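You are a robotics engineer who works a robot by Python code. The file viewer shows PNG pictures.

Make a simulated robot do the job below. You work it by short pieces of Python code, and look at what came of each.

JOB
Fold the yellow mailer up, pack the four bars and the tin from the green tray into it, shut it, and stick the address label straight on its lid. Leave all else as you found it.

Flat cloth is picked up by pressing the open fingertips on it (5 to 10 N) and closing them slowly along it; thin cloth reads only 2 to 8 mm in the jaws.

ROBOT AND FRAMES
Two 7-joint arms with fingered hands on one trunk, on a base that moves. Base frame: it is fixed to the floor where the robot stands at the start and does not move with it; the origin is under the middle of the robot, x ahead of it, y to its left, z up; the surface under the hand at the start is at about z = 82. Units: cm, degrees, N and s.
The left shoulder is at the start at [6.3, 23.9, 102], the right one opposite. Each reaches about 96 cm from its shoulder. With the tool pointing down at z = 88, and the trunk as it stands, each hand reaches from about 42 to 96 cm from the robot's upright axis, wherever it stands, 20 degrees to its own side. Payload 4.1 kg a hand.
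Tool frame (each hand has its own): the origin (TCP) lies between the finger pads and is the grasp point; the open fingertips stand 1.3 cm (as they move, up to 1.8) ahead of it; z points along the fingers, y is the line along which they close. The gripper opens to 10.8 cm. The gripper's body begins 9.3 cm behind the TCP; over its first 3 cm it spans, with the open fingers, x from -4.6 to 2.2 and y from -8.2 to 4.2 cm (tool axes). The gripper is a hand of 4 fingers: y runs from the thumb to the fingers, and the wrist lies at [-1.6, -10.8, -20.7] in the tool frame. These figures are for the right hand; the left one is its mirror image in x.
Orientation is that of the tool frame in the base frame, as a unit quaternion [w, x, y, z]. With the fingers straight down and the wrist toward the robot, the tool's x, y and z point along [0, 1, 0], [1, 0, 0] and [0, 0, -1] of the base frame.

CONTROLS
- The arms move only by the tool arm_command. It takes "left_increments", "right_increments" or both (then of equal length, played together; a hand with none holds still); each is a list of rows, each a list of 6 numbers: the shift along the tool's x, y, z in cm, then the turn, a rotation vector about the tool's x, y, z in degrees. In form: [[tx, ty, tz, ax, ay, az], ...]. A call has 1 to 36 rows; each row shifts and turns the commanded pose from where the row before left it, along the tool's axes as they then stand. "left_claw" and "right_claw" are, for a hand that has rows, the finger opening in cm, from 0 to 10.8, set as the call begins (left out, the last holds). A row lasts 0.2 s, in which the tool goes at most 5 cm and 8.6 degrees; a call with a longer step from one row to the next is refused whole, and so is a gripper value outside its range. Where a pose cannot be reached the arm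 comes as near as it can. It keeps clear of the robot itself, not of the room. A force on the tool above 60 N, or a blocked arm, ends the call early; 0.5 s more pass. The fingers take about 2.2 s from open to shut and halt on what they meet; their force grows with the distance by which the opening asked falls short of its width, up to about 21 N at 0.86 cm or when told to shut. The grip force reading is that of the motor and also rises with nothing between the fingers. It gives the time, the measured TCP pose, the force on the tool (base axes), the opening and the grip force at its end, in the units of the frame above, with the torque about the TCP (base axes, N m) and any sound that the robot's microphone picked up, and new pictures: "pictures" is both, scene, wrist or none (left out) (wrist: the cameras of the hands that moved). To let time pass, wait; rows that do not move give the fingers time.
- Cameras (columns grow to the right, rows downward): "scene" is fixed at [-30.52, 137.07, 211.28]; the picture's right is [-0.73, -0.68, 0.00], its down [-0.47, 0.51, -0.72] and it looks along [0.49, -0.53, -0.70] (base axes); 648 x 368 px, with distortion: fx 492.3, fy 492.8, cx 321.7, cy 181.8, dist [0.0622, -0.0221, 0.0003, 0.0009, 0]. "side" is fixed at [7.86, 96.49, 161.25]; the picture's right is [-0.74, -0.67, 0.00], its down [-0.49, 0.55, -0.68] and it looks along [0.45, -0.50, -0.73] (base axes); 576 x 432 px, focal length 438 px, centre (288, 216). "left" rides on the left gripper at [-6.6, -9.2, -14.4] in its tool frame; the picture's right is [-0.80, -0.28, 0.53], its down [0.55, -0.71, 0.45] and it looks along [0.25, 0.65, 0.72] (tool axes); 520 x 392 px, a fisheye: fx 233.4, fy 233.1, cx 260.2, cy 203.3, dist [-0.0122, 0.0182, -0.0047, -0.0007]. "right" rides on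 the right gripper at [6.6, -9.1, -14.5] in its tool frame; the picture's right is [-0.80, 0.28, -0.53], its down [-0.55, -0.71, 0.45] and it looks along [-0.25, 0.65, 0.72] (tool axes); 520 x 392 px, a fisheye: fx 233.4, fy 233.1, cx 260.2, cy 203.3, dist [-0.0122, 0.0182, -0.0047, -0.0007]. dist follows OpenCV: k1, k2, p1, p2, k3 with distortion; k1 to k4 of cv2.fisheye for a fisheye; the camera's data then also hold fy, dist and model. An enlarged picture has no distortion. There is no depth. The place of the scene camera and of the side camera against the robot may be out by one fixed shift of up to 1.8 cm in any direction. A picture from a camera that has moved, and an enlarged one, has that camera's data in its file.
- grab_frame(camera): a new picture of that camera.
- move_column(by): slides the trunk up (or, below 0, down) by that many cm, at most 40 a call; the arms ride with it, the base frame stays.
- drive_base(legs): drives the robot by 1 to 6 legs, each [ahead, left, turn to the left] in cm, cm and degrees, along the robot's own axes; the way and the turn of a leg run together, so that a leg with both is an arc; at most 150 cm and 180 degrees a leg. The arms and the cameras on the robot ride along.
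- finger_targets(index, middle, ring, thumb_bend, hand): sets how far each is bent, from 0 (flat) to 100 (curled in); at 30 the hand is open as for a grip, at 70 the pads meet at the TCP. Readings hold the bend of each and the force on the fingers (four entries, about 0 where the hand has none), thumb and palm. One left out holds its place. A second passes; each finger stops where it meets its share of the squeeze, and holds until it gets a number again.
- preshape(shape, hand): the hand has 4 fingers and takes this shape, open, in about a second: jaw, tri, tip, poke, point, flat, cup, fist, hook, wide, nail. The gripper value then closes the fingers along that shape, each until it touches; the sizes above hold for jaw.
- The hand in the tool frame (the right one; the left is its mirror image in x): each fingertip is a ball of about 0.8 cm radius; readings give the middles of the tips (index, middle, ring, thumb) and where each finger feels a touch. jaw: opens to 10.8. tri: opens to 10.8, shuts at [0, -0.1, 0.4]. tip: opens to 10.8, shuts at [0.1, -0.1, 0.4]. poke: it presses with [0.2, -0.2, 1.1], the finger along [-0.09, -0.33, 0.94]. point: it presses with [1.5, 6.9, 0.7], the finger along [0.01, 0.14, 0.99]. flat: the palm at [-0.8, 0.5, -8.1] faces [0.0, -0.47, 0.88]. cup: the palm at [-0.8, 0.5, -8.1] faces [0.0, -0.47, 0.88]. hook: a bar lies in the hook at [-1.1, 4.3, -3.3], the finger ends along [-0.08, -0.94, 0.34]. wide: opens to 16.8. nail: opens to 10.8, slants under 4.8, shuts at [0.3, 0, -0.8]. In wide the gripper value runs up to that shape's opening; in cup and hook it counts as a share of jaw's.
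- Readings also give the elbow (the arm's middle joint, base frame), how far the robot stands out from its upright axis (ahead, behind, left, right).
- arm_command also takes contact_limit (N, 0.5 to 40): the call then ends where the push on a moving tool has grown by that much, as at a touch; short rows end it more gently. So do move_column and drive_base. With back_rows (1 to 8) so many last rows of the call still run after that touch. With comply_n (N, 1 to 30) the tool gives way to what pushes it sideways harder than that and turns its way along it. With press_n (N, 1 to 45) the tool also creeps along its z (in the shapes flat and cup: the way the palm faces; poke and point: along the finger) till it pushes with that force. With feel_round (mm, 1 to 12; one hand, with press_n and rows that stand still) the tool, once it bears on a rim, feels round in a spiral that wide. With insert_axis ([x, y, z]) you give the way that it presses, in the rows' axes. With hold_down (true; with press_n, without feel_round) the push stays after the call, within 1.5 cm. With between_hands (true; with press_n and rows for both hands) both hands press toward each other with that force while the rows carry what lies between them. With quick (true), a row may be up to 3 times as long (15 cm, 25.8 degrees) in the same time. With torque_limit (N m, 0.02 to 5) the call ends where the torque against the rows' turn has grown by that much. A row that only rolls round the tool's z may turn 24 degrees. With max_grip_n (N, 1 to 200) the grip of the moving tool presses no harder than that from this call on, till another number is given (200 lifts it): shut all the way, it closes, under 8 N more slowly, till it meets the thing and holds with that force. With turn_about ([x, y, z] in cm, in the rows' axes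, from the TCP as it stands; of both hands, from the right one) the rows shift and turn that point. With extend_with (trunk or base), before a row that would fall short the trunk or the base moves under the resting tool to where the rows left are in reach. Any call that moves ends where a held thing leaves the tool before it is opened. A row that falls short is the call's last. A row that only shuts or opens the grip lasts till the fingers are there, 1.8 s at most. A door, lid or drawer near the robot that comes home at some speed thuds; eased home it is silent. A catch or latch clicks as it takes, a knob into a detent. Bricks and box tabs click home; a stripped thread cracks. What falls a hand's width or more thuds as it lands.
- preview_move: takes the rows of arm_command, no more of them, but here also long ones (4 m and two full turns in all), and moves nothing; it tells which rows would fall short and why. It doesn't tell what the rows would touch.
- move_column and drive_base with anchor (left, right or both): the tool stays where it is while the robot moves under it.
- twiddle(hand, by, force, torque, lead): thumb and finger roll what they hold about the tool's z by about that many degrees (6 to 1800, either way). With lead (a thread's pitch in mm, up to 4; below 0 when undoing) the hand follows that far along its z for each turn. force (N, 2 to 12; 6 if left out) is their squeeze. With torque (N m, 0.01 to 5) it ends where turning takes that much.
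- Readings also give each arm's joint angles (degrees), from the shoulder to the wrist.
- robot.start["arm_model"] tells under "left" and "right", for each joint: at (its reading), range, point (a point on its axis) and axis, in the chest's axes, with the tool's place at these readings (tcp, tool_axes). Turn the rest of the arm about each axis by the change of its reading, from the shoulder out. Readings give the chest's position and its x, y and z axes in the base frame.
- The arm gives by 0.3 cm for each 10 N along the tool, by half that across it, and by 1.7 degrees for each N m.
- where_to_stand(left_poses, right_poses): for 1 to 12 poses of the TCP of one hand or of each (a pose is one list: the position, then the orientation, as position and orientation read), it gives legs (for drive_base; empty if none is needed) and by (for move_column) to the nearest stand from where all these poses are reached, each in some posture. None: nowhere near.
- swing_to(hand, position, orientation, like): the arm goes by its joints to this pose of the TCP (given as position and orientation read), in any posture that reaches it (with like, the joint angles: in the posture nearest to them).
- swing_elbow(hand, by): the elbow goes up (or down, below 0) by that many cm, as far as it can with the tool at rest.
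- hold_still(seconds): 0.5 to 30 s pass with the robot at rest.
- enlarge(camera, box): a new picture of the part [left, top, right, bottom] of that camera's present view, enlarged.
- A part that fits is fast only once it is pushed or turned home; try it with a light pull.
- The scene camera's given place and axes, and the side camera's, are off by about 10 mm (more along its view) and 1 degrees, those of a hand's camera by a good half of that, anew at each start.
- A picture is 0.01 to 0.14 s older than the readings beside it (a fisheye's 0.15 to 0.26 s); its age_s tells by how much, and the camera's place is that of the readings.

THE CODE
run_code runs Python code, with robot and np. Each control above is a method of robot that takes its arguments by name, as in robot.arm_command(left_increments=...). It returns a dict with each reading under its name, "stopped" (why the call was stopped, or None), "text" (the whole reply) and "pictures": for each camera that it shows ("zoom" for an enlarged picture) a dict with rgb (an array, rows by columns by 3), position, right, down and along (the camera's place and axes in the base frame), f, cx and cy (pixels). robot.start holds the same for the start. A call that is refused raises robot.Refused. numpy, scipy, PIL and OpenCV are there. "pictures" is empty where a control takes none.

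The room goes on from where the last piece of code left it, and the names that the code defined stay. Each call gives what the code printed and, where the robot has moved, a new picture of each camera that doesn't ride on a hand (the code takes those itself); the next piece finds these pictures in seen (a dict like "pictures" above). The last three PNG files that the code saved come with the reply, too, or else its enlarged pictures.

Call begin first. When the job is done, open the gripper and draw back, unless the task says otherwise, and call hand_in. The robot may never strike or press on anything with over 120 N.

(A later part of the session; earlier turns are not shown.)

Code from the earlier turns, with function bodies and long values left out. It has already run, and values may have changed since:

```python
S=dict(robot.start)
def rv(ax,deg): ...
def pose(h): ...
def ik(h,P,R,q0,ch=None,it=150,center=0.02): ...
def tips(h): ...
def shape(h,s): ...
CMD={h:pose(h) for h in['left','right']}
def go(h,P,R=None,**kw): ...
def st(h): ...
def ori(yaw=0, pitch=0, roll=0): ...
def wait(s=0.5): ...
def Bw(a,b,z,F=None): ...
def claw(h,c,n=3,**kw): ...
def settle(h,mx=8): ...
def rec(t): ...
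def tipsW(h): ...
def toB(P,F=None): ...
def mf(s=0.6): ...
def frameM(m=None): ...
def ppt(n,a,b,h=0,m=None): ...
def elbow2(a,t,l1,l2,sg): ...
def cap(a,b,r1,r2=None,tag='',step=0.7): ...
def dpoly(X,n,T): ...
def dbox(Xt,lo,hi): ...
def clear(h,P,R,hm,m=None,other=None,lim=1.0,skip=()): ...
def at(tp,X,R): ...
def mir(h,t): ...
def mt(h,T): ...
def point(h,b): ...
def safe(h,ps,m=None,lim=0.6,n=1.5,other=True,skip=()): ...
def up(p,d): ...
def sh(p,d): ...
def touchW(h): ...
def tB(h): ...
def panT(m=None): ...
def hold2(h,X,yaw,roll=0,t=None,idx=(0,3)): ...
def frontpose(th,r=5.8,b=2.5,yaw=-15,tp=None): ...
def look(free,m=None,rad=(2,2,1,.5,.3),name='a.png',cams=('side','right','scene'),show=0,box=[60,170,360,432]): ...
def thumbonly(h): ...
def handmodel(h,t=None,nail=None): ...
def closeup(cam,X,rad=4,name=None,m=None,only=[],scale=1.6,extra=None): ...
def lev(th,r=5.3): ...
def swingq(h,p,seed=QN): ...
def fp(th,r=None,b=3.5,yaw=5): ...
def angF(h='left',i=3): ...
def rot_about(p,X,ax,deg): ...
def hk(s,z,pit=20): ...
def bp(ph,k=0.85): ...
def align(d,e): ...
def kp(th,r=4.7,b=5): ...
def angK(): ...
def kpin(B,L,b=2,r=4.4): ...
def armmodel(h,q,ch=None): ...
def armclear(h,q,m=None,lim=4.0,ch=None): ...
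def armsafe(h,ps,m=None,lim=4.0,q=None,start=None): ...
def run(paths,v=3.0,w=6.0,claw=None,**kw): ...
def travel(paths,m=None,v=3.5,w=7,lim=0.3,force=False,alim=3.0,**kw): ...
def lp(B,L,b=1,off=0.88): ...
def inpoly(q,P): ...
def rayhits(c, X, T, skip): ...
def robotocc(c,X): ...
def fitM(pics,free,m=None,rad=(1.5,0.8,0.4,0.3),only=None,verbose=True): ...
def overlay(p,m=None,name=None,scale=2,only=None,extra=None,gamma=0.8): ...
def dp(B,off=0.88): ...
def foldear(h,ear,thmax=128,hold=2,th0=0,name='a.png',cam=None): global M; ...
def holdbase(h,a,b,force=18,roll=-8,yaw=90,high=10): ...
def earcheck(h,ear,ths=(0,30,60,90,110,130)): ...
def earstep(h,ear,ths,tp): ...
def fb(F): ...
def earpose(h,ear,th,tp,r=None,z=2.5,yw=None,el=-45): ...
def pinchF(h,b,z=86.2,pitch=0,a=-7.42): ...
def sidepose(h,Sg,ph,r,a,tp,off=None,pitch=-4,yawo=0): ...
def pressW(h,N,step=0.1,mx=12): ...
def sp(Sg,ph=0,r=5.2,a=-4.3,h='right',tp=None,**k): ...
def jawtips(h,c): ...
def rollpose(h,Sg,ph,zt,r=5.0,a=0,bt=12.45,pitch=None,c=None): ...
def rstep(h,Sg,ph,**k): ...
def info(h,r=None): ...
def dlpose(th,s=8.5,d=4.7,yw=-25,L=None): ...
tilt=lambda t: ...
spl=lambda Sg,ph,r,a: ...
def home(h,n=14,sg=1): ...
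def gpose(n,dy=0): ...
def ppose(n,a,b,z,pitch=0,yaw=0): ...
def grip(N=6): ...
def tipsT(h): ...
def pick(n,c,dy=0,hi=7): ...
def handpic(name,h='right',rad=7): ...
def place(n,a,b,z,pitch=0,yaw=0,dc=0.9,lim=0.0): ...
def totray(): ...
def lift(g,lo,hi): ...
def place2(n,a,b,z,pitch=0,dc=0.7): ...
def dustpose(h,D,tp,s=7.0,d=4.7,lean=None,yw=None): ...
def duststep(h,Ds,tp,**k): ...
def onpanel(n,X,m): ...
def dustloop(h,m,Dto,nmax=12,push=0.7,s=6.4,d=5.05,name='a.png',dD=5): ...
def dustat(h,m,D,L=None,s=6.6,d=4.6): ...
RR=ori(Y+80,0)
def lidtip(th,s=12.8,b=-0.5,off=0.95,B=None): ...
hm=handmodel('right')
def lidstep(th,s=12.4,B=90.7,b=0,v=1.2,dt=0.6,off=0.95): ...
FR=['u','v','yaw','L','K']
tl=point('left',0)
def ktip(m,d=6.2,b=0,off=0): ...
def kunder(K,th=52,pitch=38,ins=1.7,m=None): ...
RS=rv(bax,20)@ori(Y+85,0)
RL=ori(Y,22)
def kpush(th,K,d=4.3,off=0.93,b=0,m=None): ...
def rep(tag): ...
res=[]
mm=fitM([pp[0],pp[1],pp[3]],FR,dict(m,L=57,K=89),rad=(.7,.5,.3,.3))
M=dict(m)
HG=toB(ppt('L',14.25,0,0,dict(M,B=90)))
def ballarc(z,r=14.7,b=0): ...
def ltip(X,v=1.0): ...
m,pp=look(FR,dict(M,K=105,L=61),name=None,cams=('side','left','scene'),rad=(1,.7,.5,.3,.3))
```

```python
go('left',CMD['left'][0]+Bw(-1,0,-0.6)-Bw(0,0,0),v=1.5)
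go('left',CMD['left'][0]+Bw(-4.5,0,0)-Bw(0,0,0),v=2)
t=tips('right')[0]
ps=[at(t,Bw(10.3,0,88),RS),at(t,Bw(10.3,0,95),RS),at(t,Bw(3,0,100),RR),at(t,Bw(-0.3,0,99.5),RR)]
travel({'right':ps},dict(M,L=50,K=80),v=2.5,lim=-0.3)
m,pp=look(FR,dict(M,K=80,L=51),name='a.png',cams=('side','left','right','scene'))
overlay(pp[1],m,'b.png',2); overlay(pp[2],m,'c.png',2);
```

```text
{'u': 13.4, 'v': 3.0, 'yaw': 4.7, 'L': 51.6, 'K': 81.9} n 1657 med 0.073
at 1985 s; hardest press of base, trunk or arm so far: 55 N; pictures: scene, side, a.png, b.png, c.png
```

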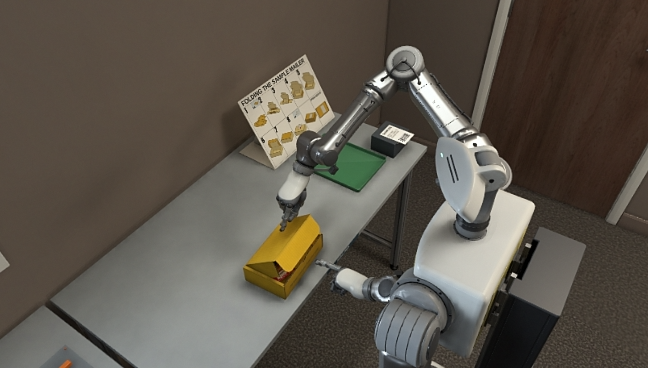

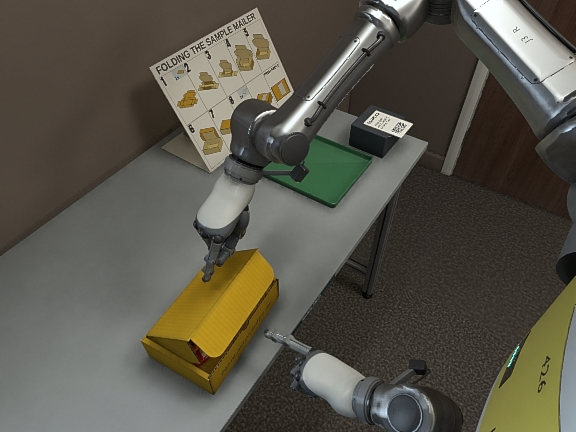

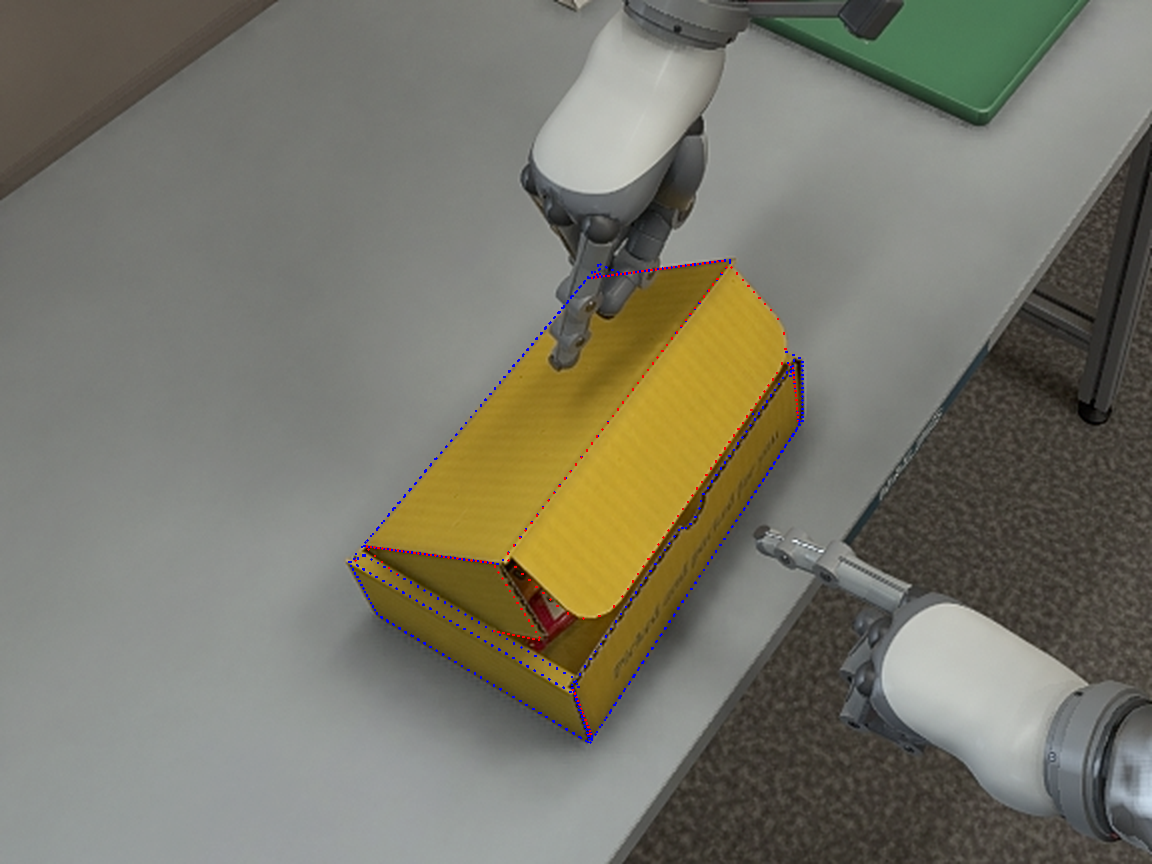

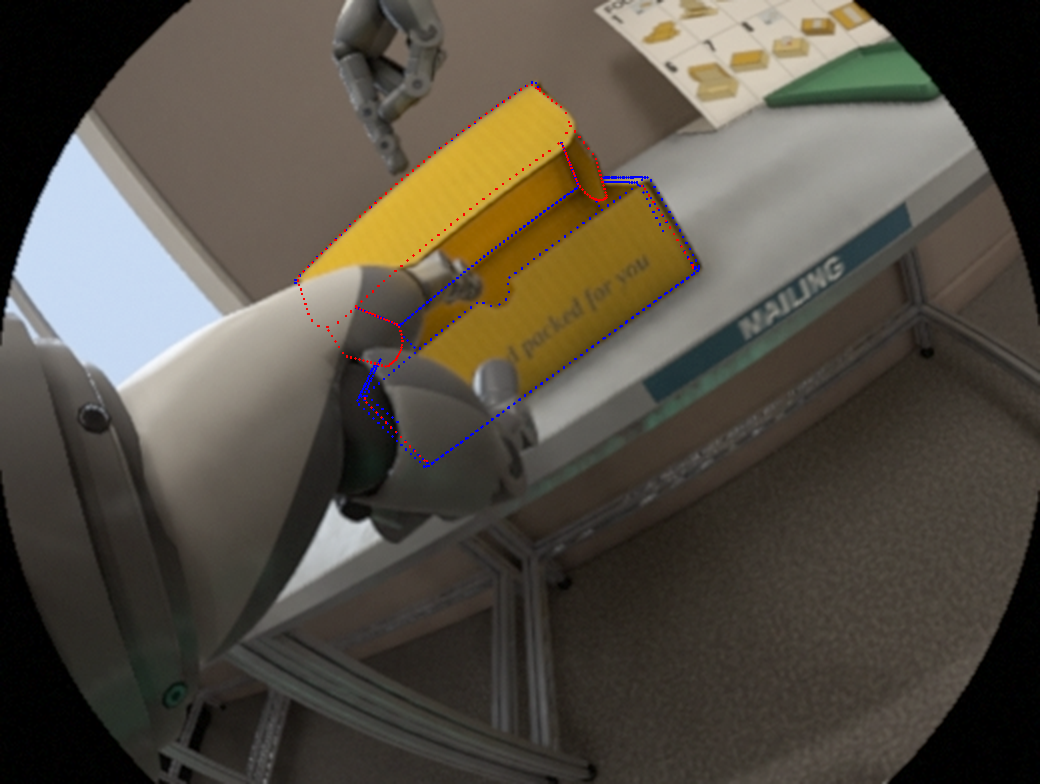

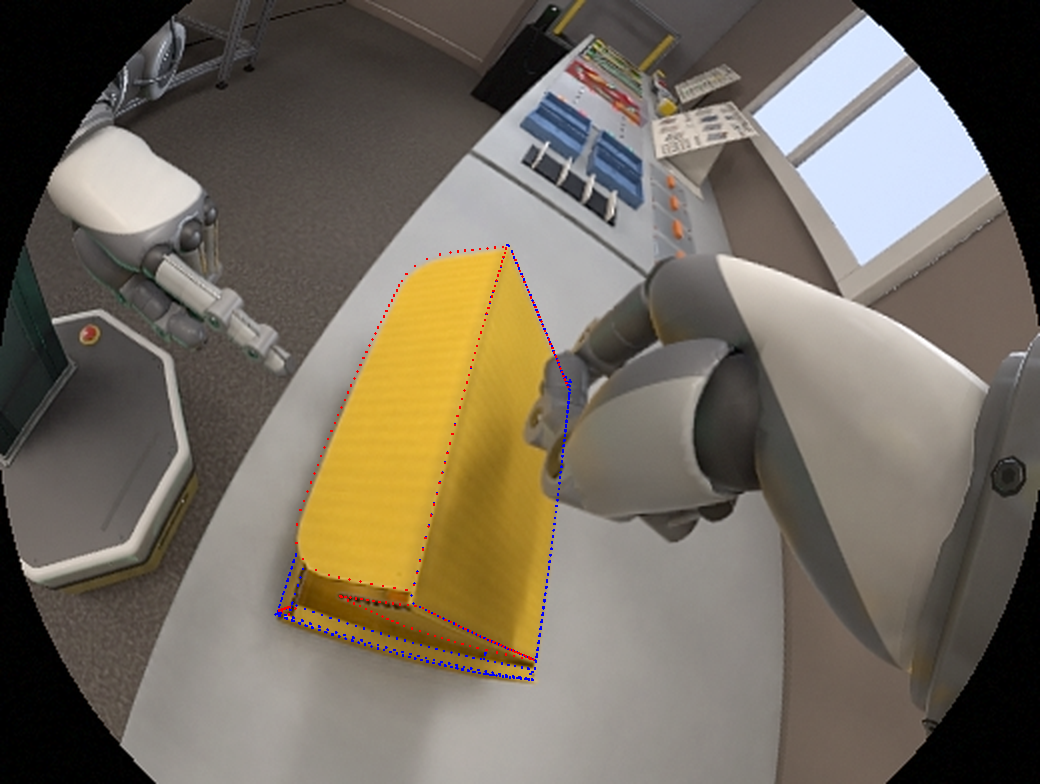

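```python
M=dict(m); BF=frameM(); Y=M['yaw']
HG=toB(ppt('L',14.25,0,0,dict(M,B=90)))
ltip(Bw(-11,0,92.8),v=2)
for th in(52,56,60.5):
    f=lidstep(th,B=90,s=12.0,off=0.85)
print(np.round(toB(ktip(dict(M,L=59,B=90))),2))
for r_ in(16.6,15.7,14.8):
    ltip(ballarc(92.7,r_)); rep(r_)
m,pp=look(FR,dict(M,K=104,L=59),name=None,cams=('side','left','right','scene'),rad=(1,.7,.5,.3,.3))
overlay(pp[1],m,'b.png',2); overlay(pp[2],m,'c.png',2); print(np.round(onpanel('K',tipsW('left')[0],m),2))
closeup('side',Bw(-7,6,89.5),5,'a.png',m,only=None);
```

```text
52 R [-0.16  0.14 -0.07] 0.0 L [0.19 0.05 0.25] [0.0, 0.0, 0.0] [-1.36, -0.01, 97.32]
56 R [ 0.08 -0.57  0.28] 0.6 L [0.25 0.01 0.11] [0.1, 0.0, 0.0] [-1.68, 0.13, 96.62]
60.5 R [ 0.15 -0.05  0.83] 0.9 L [-0.01 -0.1   0.11] [0.1, 0.1, 0.0] [-2.23, -0.01, 95.79]
[-8.89  0.   91.71]
16.6 L [-0.72 -0.67 -0.2 ] 0.4 [-8.75, -0.11, 92.46] R [-0.21 -0.09 -0.18] 0.3 [-2.22, -0.03, 95.76]
15.7 L [-0.58 -0.46  0.45] 1.1 [-7.86, -0.09, 92.8] R [0.34 0.13 0.68] 0.5 [-2.22, -0.03, 95.78]
14.8 L [-0.93 -0.46  0.86] 1.1 [-7.02, 0.04, 92.41] R [ 0.15  0.04 -0.06] 0.0 [-2.35, -0.08, 95.64]
{'u': 13.9, 'v': 3.1, 'yaw': 4.8, 'L': 61.4, 'K': 93.7} n 1462 med 0.049
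[33.    0.   -0.55]
at 1995 s; hardest press of base, trunk or arm so far: 55 N; pictures: scene, side, b.png, c.png, a.png
```

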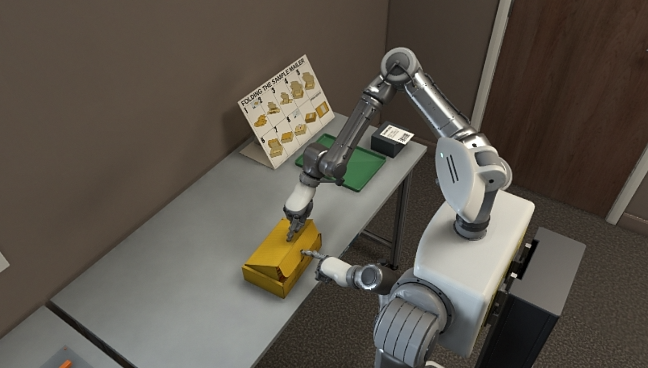

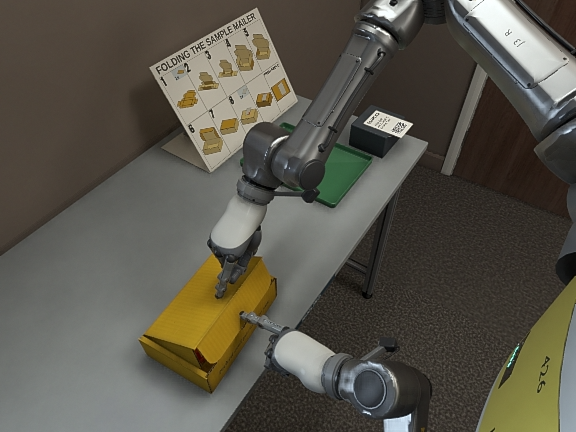

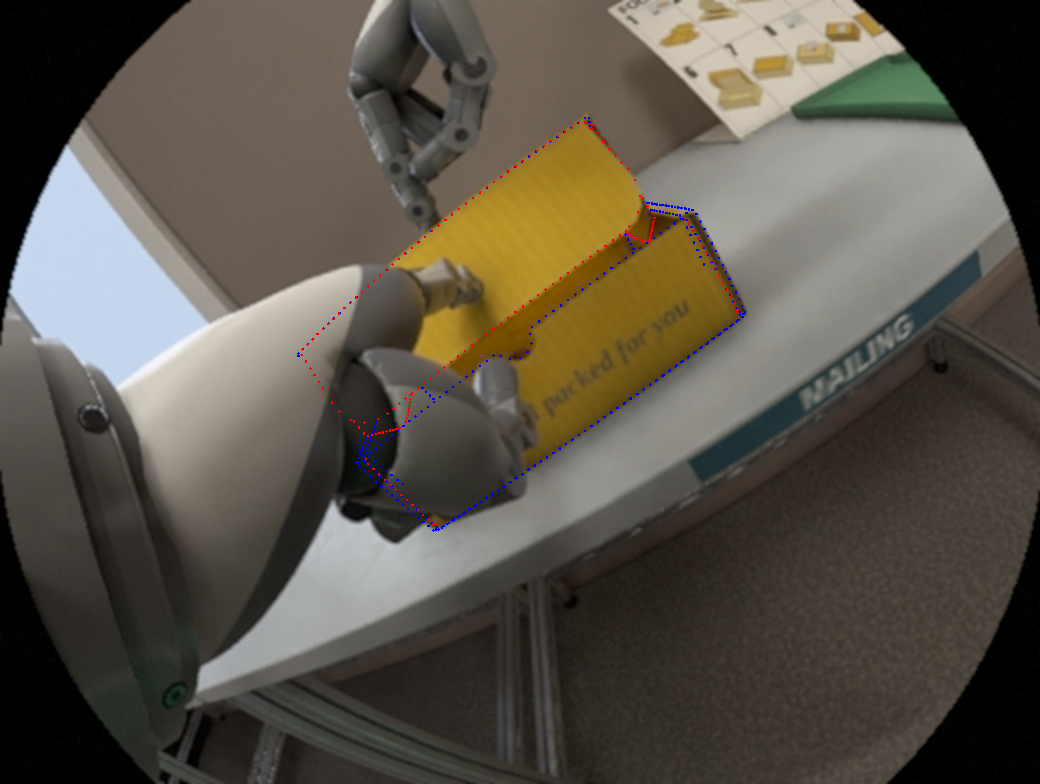

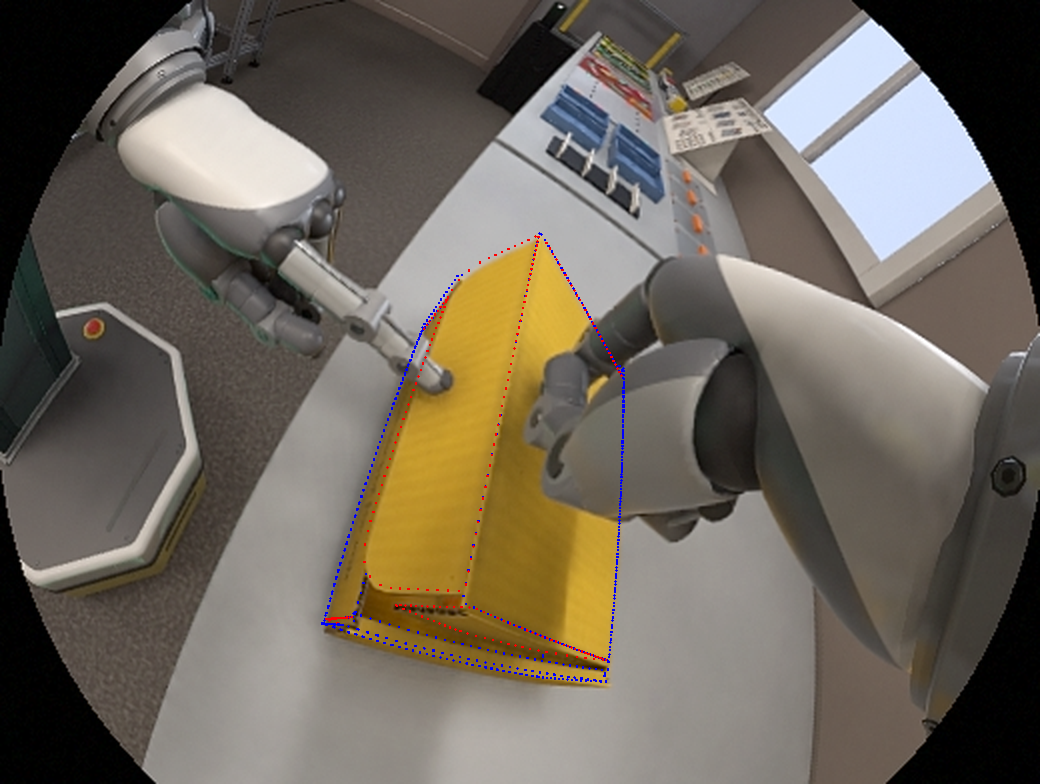

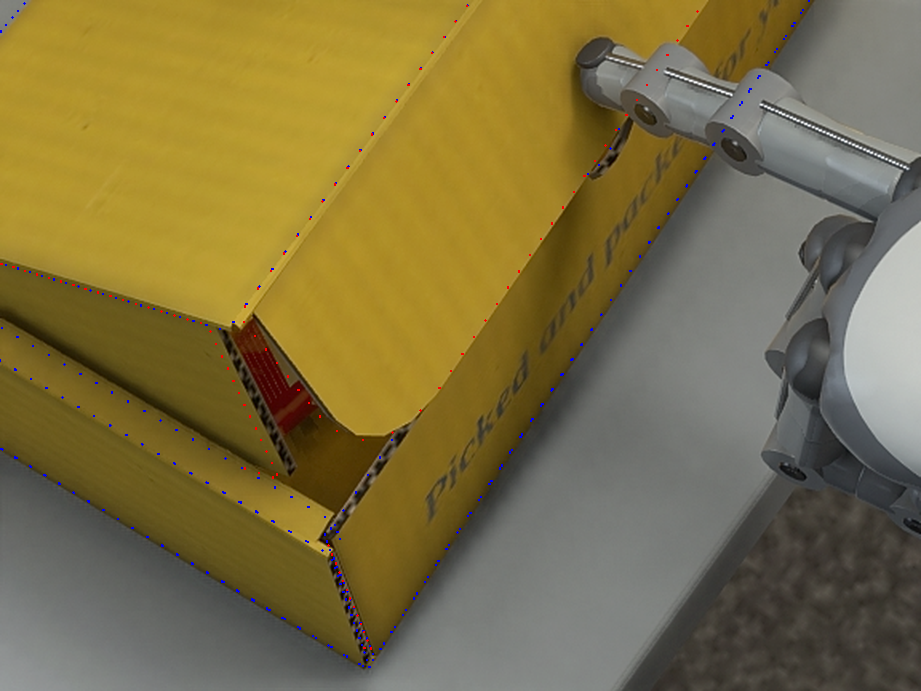

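```python
M=dict(m); BF=frameM(); Y=M['yaw']
HG=toB(ppt('L',14.25,0,0,dict(M,B=90)))
X=toB(tipsW('left')[0]); print(X,np.hypot(X[0]-HG[0],X[2]-HG[2])); print(np.round(onpanel('L',tipsW('right')[0],M),2))
run({'right':[sh(CMD['right'],Bw(-0.15,0,-0.2)-Bw(0,0,0))],'left':[sh(CMD['left'],Bw(0.35,0,0.3)-Bw(0,0,0))]},v=0.6); rep(1)
run({'right':[sh(CMD['right'],Bw(-0.1,0,0)-Bw(0,0,0))],'left':[sh(CMD['left'],Bw(0.4,0,0.2)-Bw(0,0,0))]},v=0.6); rep(2)
run({'right':[sh(CMD['right'],Bw(-0.1,0,0)-Bw(0,0,0))],'left':[sh(CMD['left'],Bw(0.4,0,0.1)-Bw(0,0,0))]},v=0.6); rep(3)
m,pp=look(FR,dict(M,K=102,L=61),name=None,cams=('side','left','right','scene'),rad=(1,.7,.5,.3,.3))
overlay(pp[1],m,'b.png',2); print(np.round(onpanel('K',tipsW('left')[0],m),2))
closeup('side',Bw(-7,6,89.5),5,'a.png',m,only=None); closeup('right',Bw(-7,-8,89),4,'c.png',m);
```

```text
[-7.54342972e+00  4.89935121e-03  9.24052161e+01] 15.36197960906378
[26.48 -0.13 -0.8 ]
1 L [-1.36 -0.21  0.6 ] 1.1 [-6.88, 0.21, 93.07] R [0.48 0.44 0.44] 1.0 [-3.08, -0.03, 95.35]
2 L [-1.17 -0.73  0.02] 0.7 [-6.6, 0.65, 93.36] R [ 0.73 -0.06  0.82] 0.9 [-3.14, -0.03, 95.66]
3 L [-0.84 -0.18  0.93] 1.6 [-6.33, 0.29, 93.87] R [ 1.02 -0.35  0.41] 0.0 [-3.08, -0.12, 95.48]
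{'u': 15.0, 'v': 3.0, 'yaw': 6.5, 'L': 66.1, 'K': 84.0} n 1388 med 0.079
[30.51  0.66 -0.83]
at 1999 s; hardest press of base, trunk or arm so far: 55 N; pictures: scene, side, b.png, a.png, c.png
```

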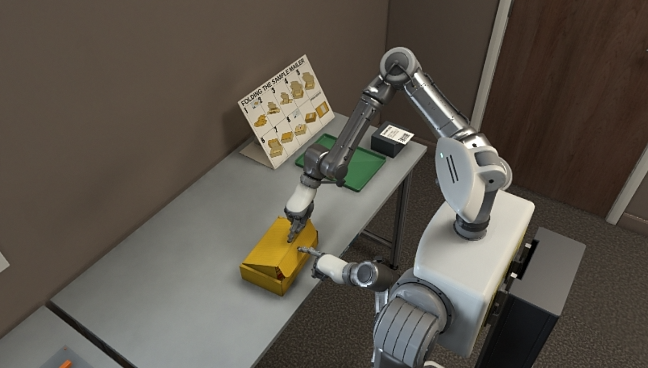

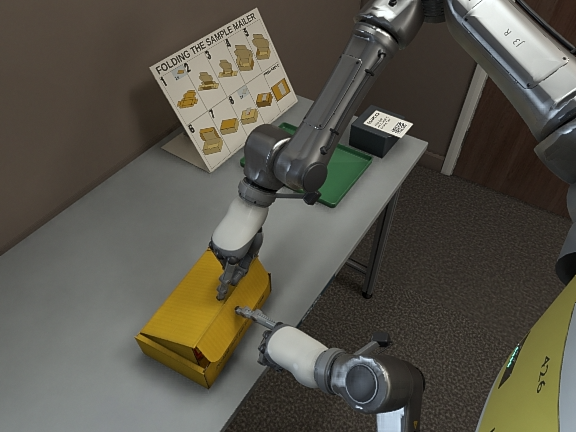

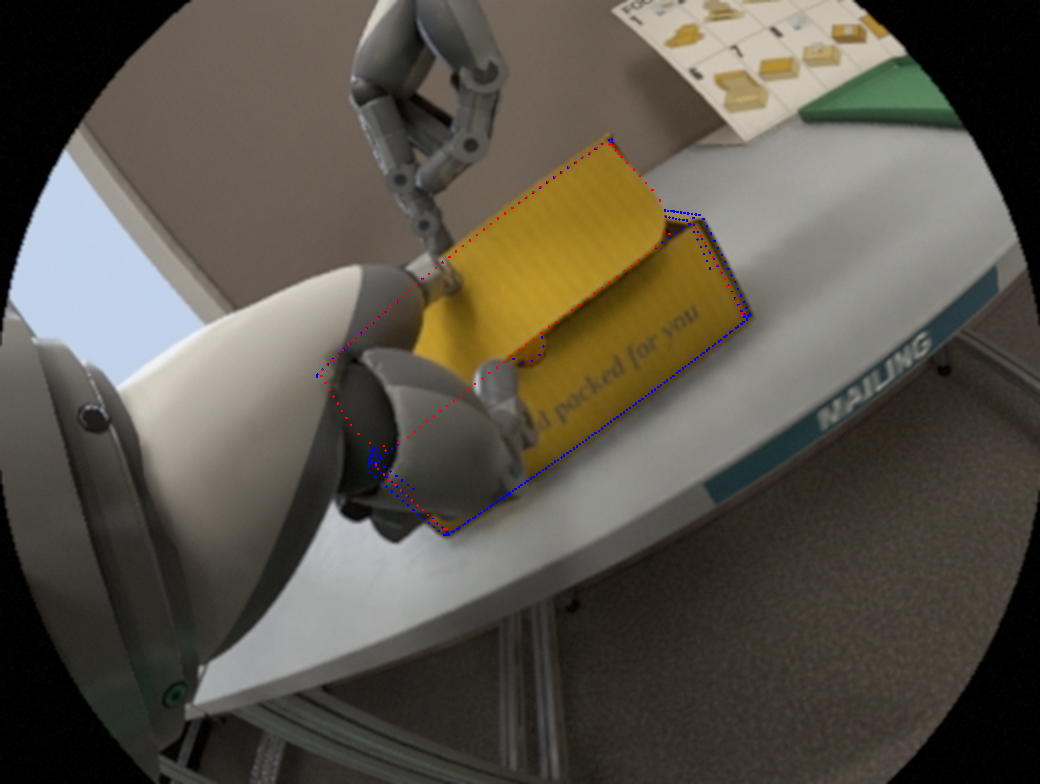

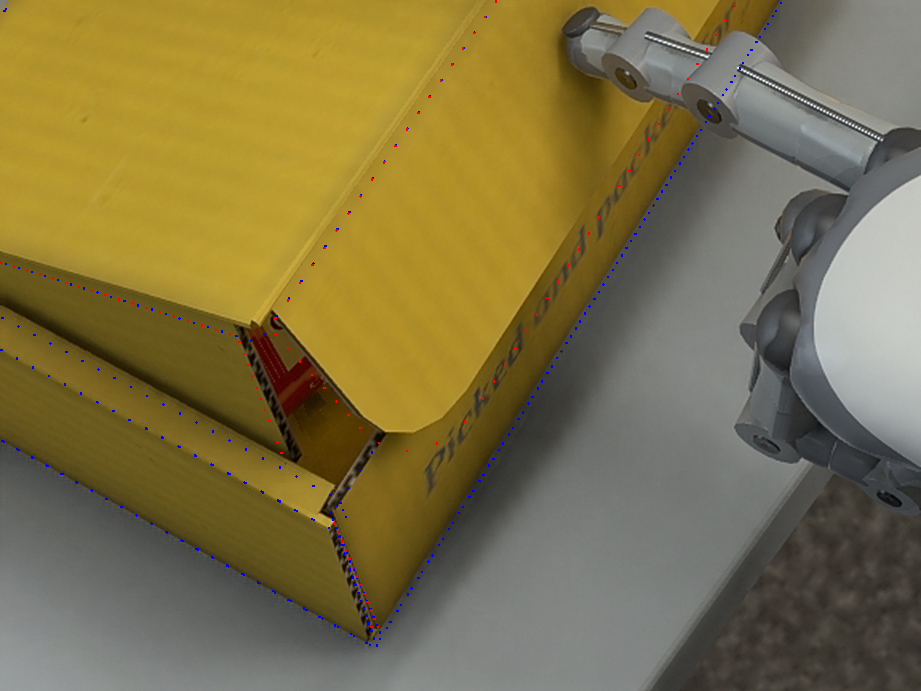

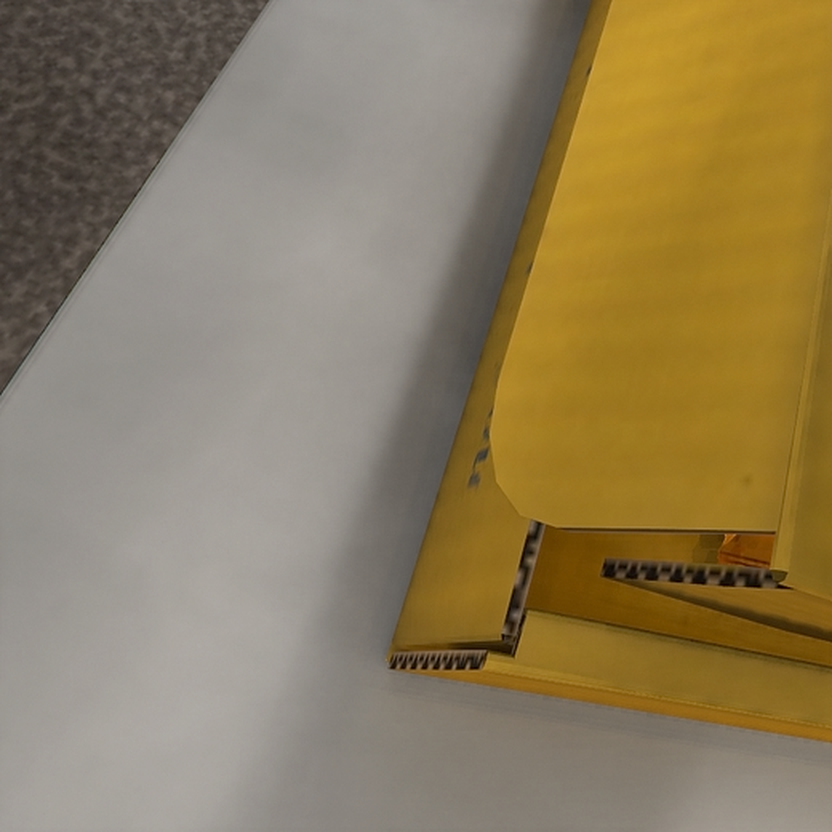

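```python
M=dict(m); BF=frameM(); Y=M['yaw']
go('left',CMD['left'][0]+Bw(-3,0,1.5)-Bw(0,0,0),v=1.5)
go('right',CMD['right'][0]+Bw(1,0,4.5)-Bw(0,0,0),v=1.2)
go('left',CMD['left'][0]+Bw(-2,0,7)-Bw(0,0,0),v=2.5)
m,pp=look(FR,dict(M,K=80,L=53),name='a.png',cams=('side','left','right','scene'))
M=dict(m); BF=frameM(); Y=M['yaw']
bax=BF[1][:,1]; RS=rv(bax,20)@ori(Y+85,0); RR=ori(Y+80,0)
t=tips('right')[0]
ps=[at(t,Bw(4,0,99.5),RR),at(t,Bw(10.3,0,94),RS),at(t,Bw(9.0,0,87.6),RS)]
travel({'right':ps},M,v=2.5)
st('right'); print(np.round(toB(tipsW('right'))[0],2))
print(np.round(toB(pose('left')[0]),1))
print(clear('left',*pose('left'),handmodel('left',jawtips('left',10.8)),M,None,3.0))
```

```text
{'u': 15.2, 'v': 2.9, 'yaw': 6.4, 'L': 52.5, 'K': 82.8} n 1651 med 0.058
right uvz [24.33 -1.85 88.21] err [0.01 0.08 0.03] F [ 0.3  0.1 -0.5] ff [0.0, 0.0, 0.0, 0.1, 0.0, 0.1] q [79, 21, -80, 39, 132, -77, -62]
[8.980e+00 8.000e-02 8.764e+01]
[-21.    2.5  95.2]
{}
at 2006 s; hardest press of base, trunk or arm so far: 55 N; pictures: scene, side, a.png
```

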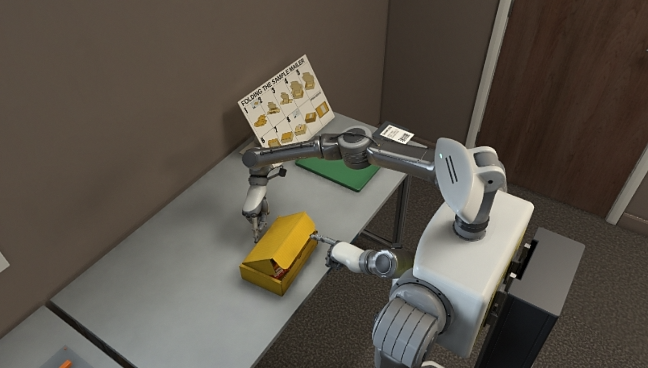

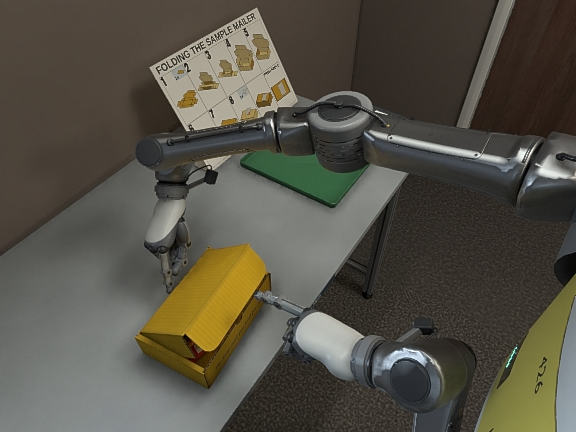

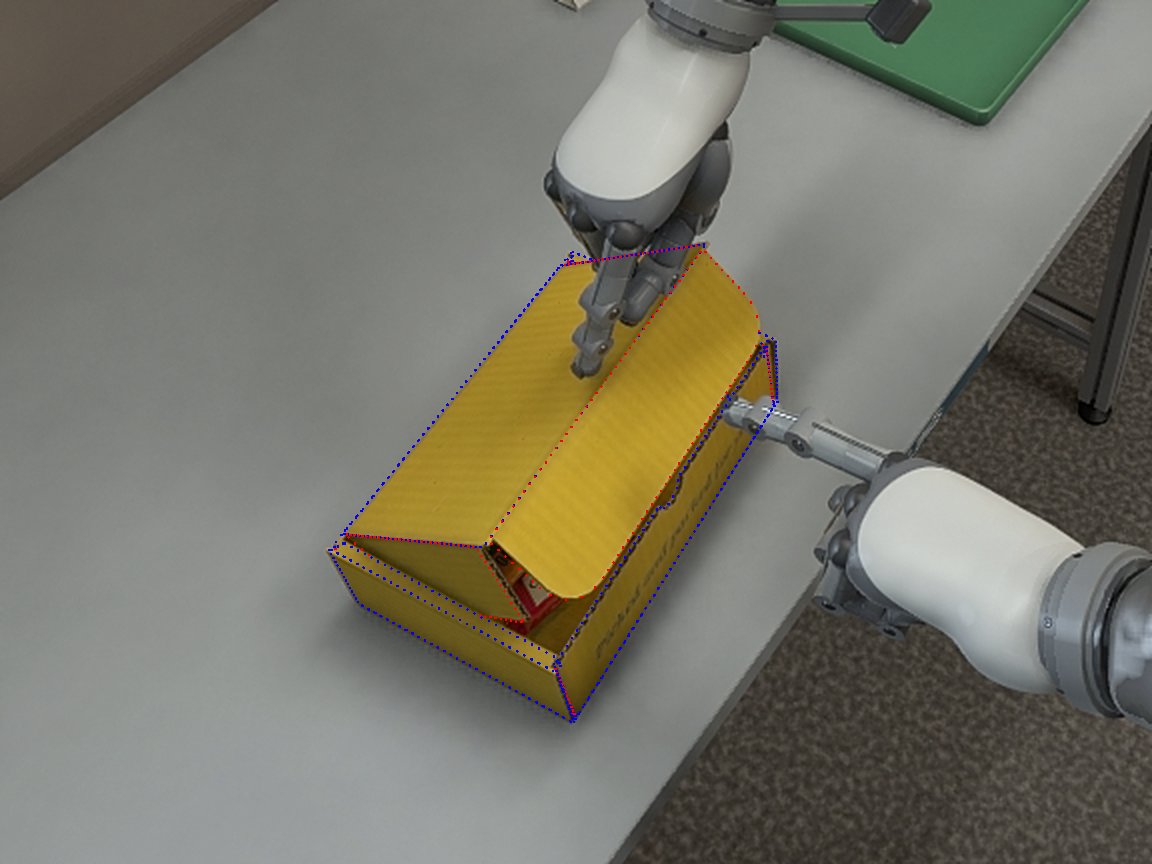

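```python
t=tips('right')[0]
ps=[at(t,Bw(10.3,0,88),RS),at(t,Bw(10.3,0,95),RS),at(t,Bw(3,0,100),RR),at(t,Bw(-0.5,0,98.5),RR)]
travel({'right':ps},M,v=2.5,lim=-0.1)
print(np.round(toB(ktip(M)),2))
pa=at(tl,Bw(-12,0.2,92.5),ori(Y,38)); pb=at(tl,Bw(-6.7,0.2,91.4),ori(Y,40))
travel({'left':[pa,pb]},M,v=2.5)
f=lidstep(53,B=90,s=12.3); f=lidstep(54.5,B=90,s=12.3)
for K,pt in[(84,43),(77,46),(70,49),(63,51),(57,52),(51,52),(46,52)]:
    run({'left':[kunder(K,52,pt,ins=1.6)]},v=0.9,w=3); f=rep(K)
    if np.linalg.norm(f['left'])>5: break
m,pp=look(FR,dict(M,K=K,L=50),name='a.png',cams=('side','left','right','scene'))
```

```text
[-8.39  0.   93.5 ]
53 R [-0.11 -0.15 -0.07] 0.0 L [ 0.29 -0.13 -0.13] [0.1, 0.1, 0.0] [-1.55, 0.0, 97.22]
54.5 R [ 0.3 -0.   0.2] 0.5 L [-0.25 -0.28  0.18] [0.0, 0.1, 0.0] [-1.76, -0.02, 96.86]
84 L [-0.52  0.17 -0.1 ] 0.1 [-6.34, 0.28, 92.7] R [0.16 0.2  0.36] 0.5 [-1.76, -0.02, 96.87]
77 L [-0.13 -0.05 -0.19] 0.0 [-7.02, 0.01, 93.46] R [ 0.19 -0.03  0.49] 0.6 [-1.76, -0.02, 96.87]
70 L [ 0.14  0.24 -0.33] 0.5 [-7.4, -0.04, 94.24] R [0.58 0.11 0.75] 1.0 [-1.76, -0.01, 96.89]
63 L [ 0.19  0.13 -0.55] 0.8 [-7.83, -0.06, 94.87] R [-0.25 -0.06  1.46] 1.4 [-1.76, -0.02, 96.91]
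57 L [ 0.12  0.47 -0.6 ] 0.9 [-8.04, -0.08, 95.56] R [0.6  0.14 1.58] 1.7 [-1.71, -0.03, 97.06]
51 L [ 0.28  0.21 -1.02] 1.1 [-8.18, -0.04, 96.15] R [0.27 0.1  2.44] 1.8 [-1.75, 0.24, 97.24]
46 L [-0.45  0.26 -1.8 ] 2.0 [-8.45, -0.49, 96.84] R [0.5  0.11 2.86] 2.2 [-1.74, 0.22, 97.19]
{'u': 14.6, 'v': 3.0, 'yaw': 5.9, 'L': 50.0, 'K': 46.8} n 1416 med 0.062
at 2023 s; hardest press of base, trunk or arm so far: 55 N; pictures: scene, side, a.png
```

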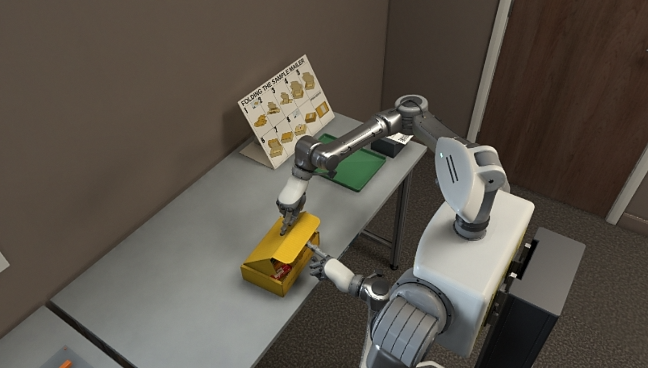

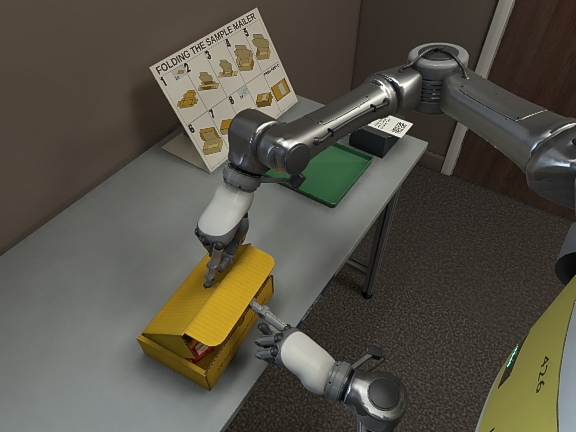

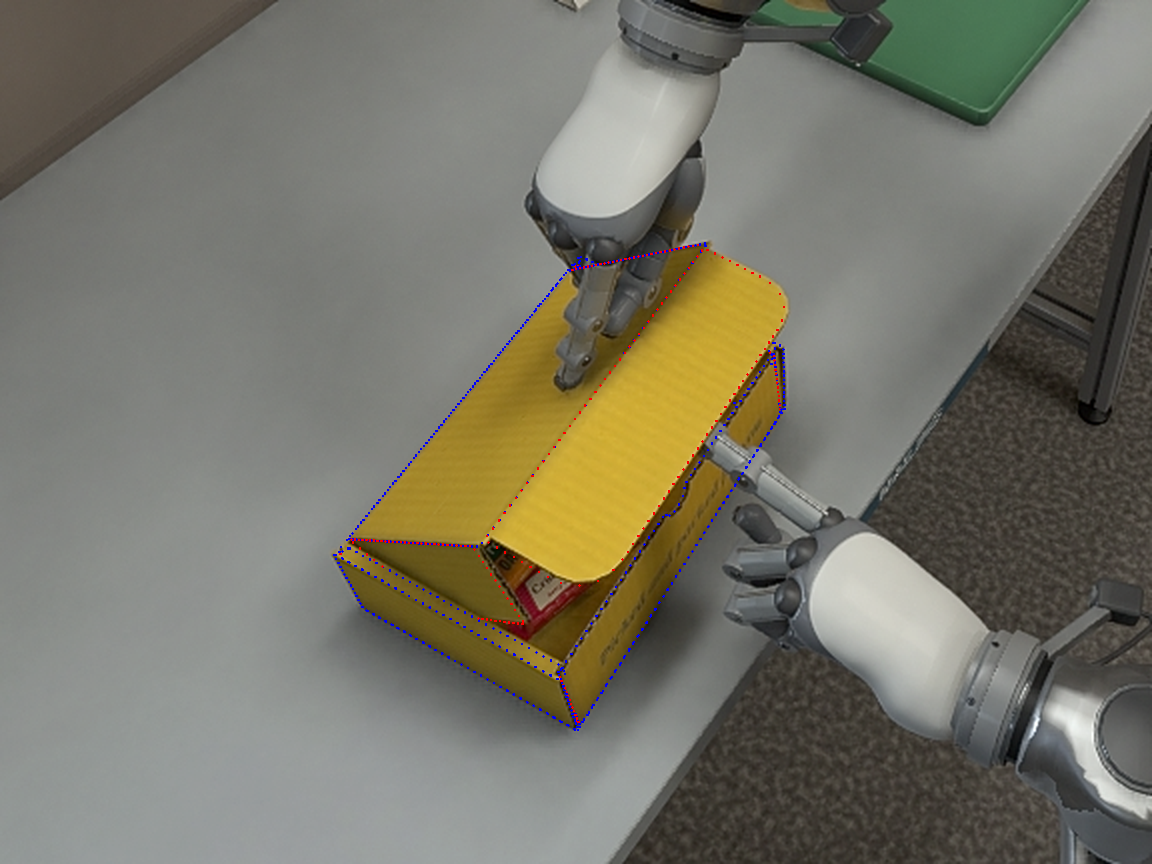

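```python
for k in range(4):
    f=mf(6); print(f['left'],S['left_finger forces'][0],f['right'],S['right_finger forces'][0])
M=dict(m); BF=frameM(); Y=M['yaw']
run({'left':[kunder(60,51,50,ins=1.5),kunder(75,51,46,ins=1.5),kunder(88,52,40,ins=0.3),at(tl,Bw(-13,0.2,92.5),ori(Y,38))]},v=1.5,w=5)
go('right',CMD['right'][0]+Bw(0.8,0,1.2)-Bw(0,0,0),v=1)
m,pp=look(FR,dict(M,K=63),name=None,cams=('side','left','right','scene'))
wait(20)
m,pp=look(FR,m,name='a.png',cams=('side','left','right','scene'))
```

```text
[ 0.18 -0.05 -0.97] 0.9 [0.2  0.37 1.48] 0.6
[ 0.15  0.17 -0.49] 0.8 [0.18 0.07 0.83] 0.7
[ 0.29  0.07 -0.58] 0.5 [0.25 0.   0.55] 0.7
[ 0.21  0.11 -0.63] 0.6 [0.38 0.12 0.77] 0.6
{'u': 13.7, 'v': 3.0, 'yaw': 4.6, 'L': 48.3, 'K': 60.1} n 1573 med 0.073
{'u': 13.7, 'v': 3.0, 'yaw': 4.6, 'L': 48.5, 'K': 59.7} n 1588 med 0.073
at 2069 s; hardest press of base, trunk or arm so far: 55 N; pictures: scene, side, a.png
```

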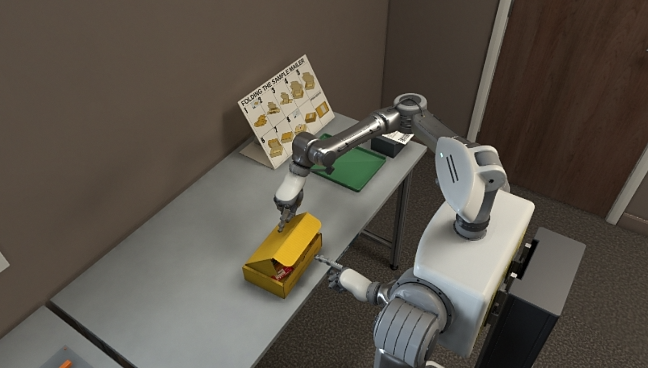

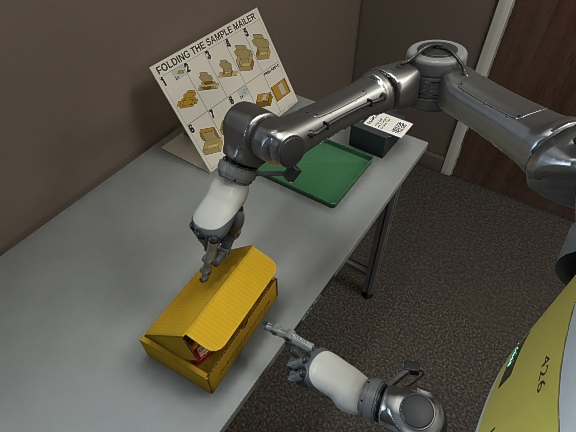

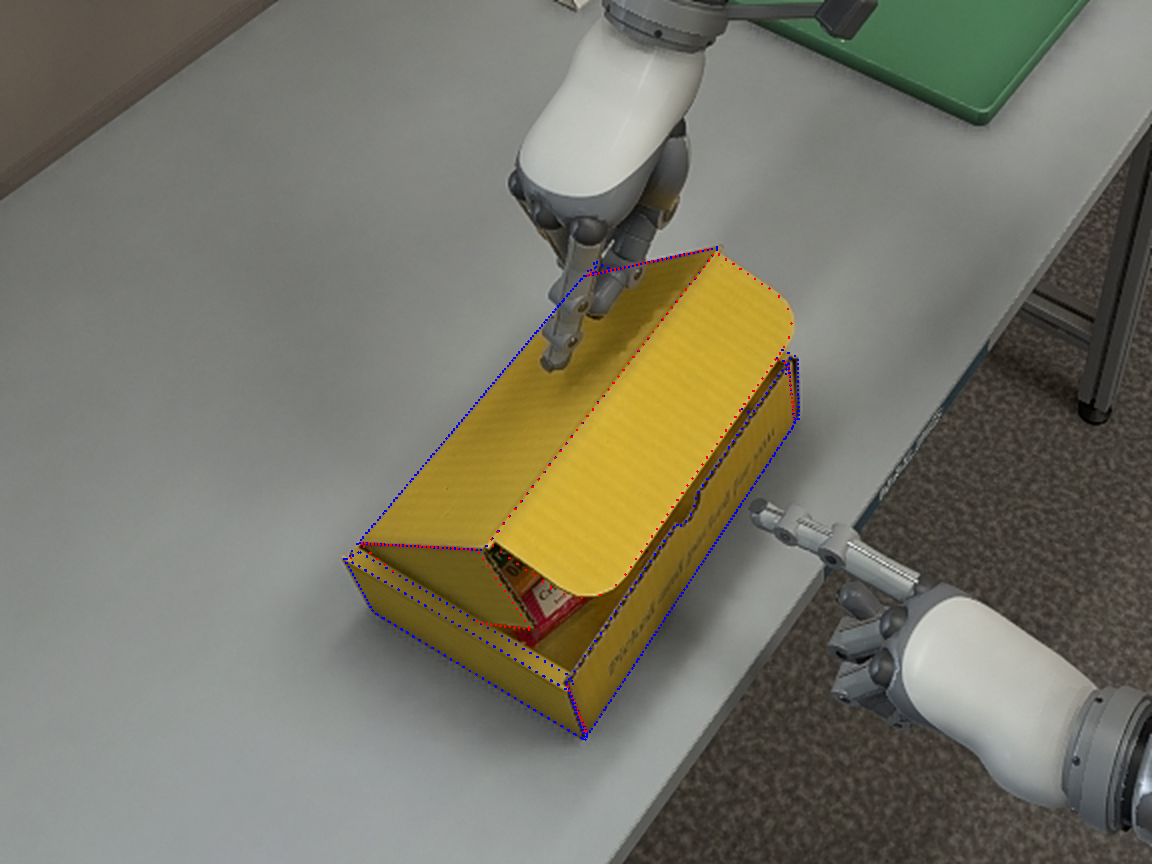

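```python
M=dict(m); BF=frameM(); Y=M['yaw']
bax=BF[1][:,1]; RS=rv(bax,20)@ori(Y+85,0); RR=ori(Y+80,0)
t=tips('right')[0]
ps=[at(t,Bw(4.5,0,99.5),RR),at(t,Bw(10.3,0,94),RS),at(t,Bw(9.0,0,87.6),RS)]
travel({'right':ps},M,v=2.5)
travel({'left':[at(tl,Bw(-14,0,102),ori(Y,33))]},M)
shape('left','jaw'); claw('left',4.4,n=6); settle('left'); TJ=tips('left'); print(TJ)
def vpose(th,K,d,pitch=None,off=0.85,T=None):
    T=TJ if T is None else T
    X=kpush(th,K,d,off); mm=dict(M,L=th,B=90,K=K)
    def gap(p):
        P,R=at(T[3],X,ori(Y,p)); o=np.array([onpanel('L',P+R@T[i],mm) for i in range(3)])
        return (-o[:,2]).min()-off,o[1,0]-14.25
    if pitch is None:
        ps_=np.arange(-10,60,0.25); pitch=ps_[np.argmin([abs(gap(p)[0]) for p in ps_])]
    return at(T[3],X,ori(Y,pitch)),pitch,gap(pitch)
hm=handmodel('left')
for th,K,d,pt in[(49,60,4.3,20),(51,75,4.2,20),(53,88,4.1,20),(56,98,4,None),(60,105,4,None),(65,105,4,None),(70,104,4,None),(73,103,3.8,None)]:
    p,pitch,g=vpose(th,K,d,pt)
    q,e,a_,mg=ik('left',*p,S['left_joint angles'])
    print(th,K,pitch,np.round(g,2),np.round(toB(p[0]+p[1]@TJ[3]),2).tolist(),clear('left',*p,hm,dict(M,L=th,K=K,B=90),(pose('right'),handmodel('right')),0.7),round(mg))
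```

```text
left hand would fall short: row 1 (row 1: the arm would meet the robot's body; short by 2.5 cm and 1.0 degrees; the last pose is in reach with the trunk moved by 5.0 cm; with extend_with the robot looks for a place from which the rows are in reach)
left fingertips at the last pose, as now bent (base frame): [[33.0, 71.8, 102.0], [21.8, 71.5, 98.3], [20.6, 72.9, 99.1], [27.2, 70.5, 98.4]]
Traceback (most recent call last):
  File "code204", line 6, in <module>
    travel({'left':[at(tl,Bw(-14,0,102),ori(Y,33))]},M)
    ~~~~~~^^^^^^^^^^^^^^^^^^^^^^^^^^^^^^^^^^^^^^^^^^^^^
  File "code65", line 51, in travel
    if not t.startswith('every'): print(t); raise RuntimeError('reach')
                                            ^^^^^^^^^^^^^^^^^^^^^^^^^^^
RuntimeError: reach
at 2072 s; hardest press of base, trunk or arm so far: 55 N; pictures: scene, side
```

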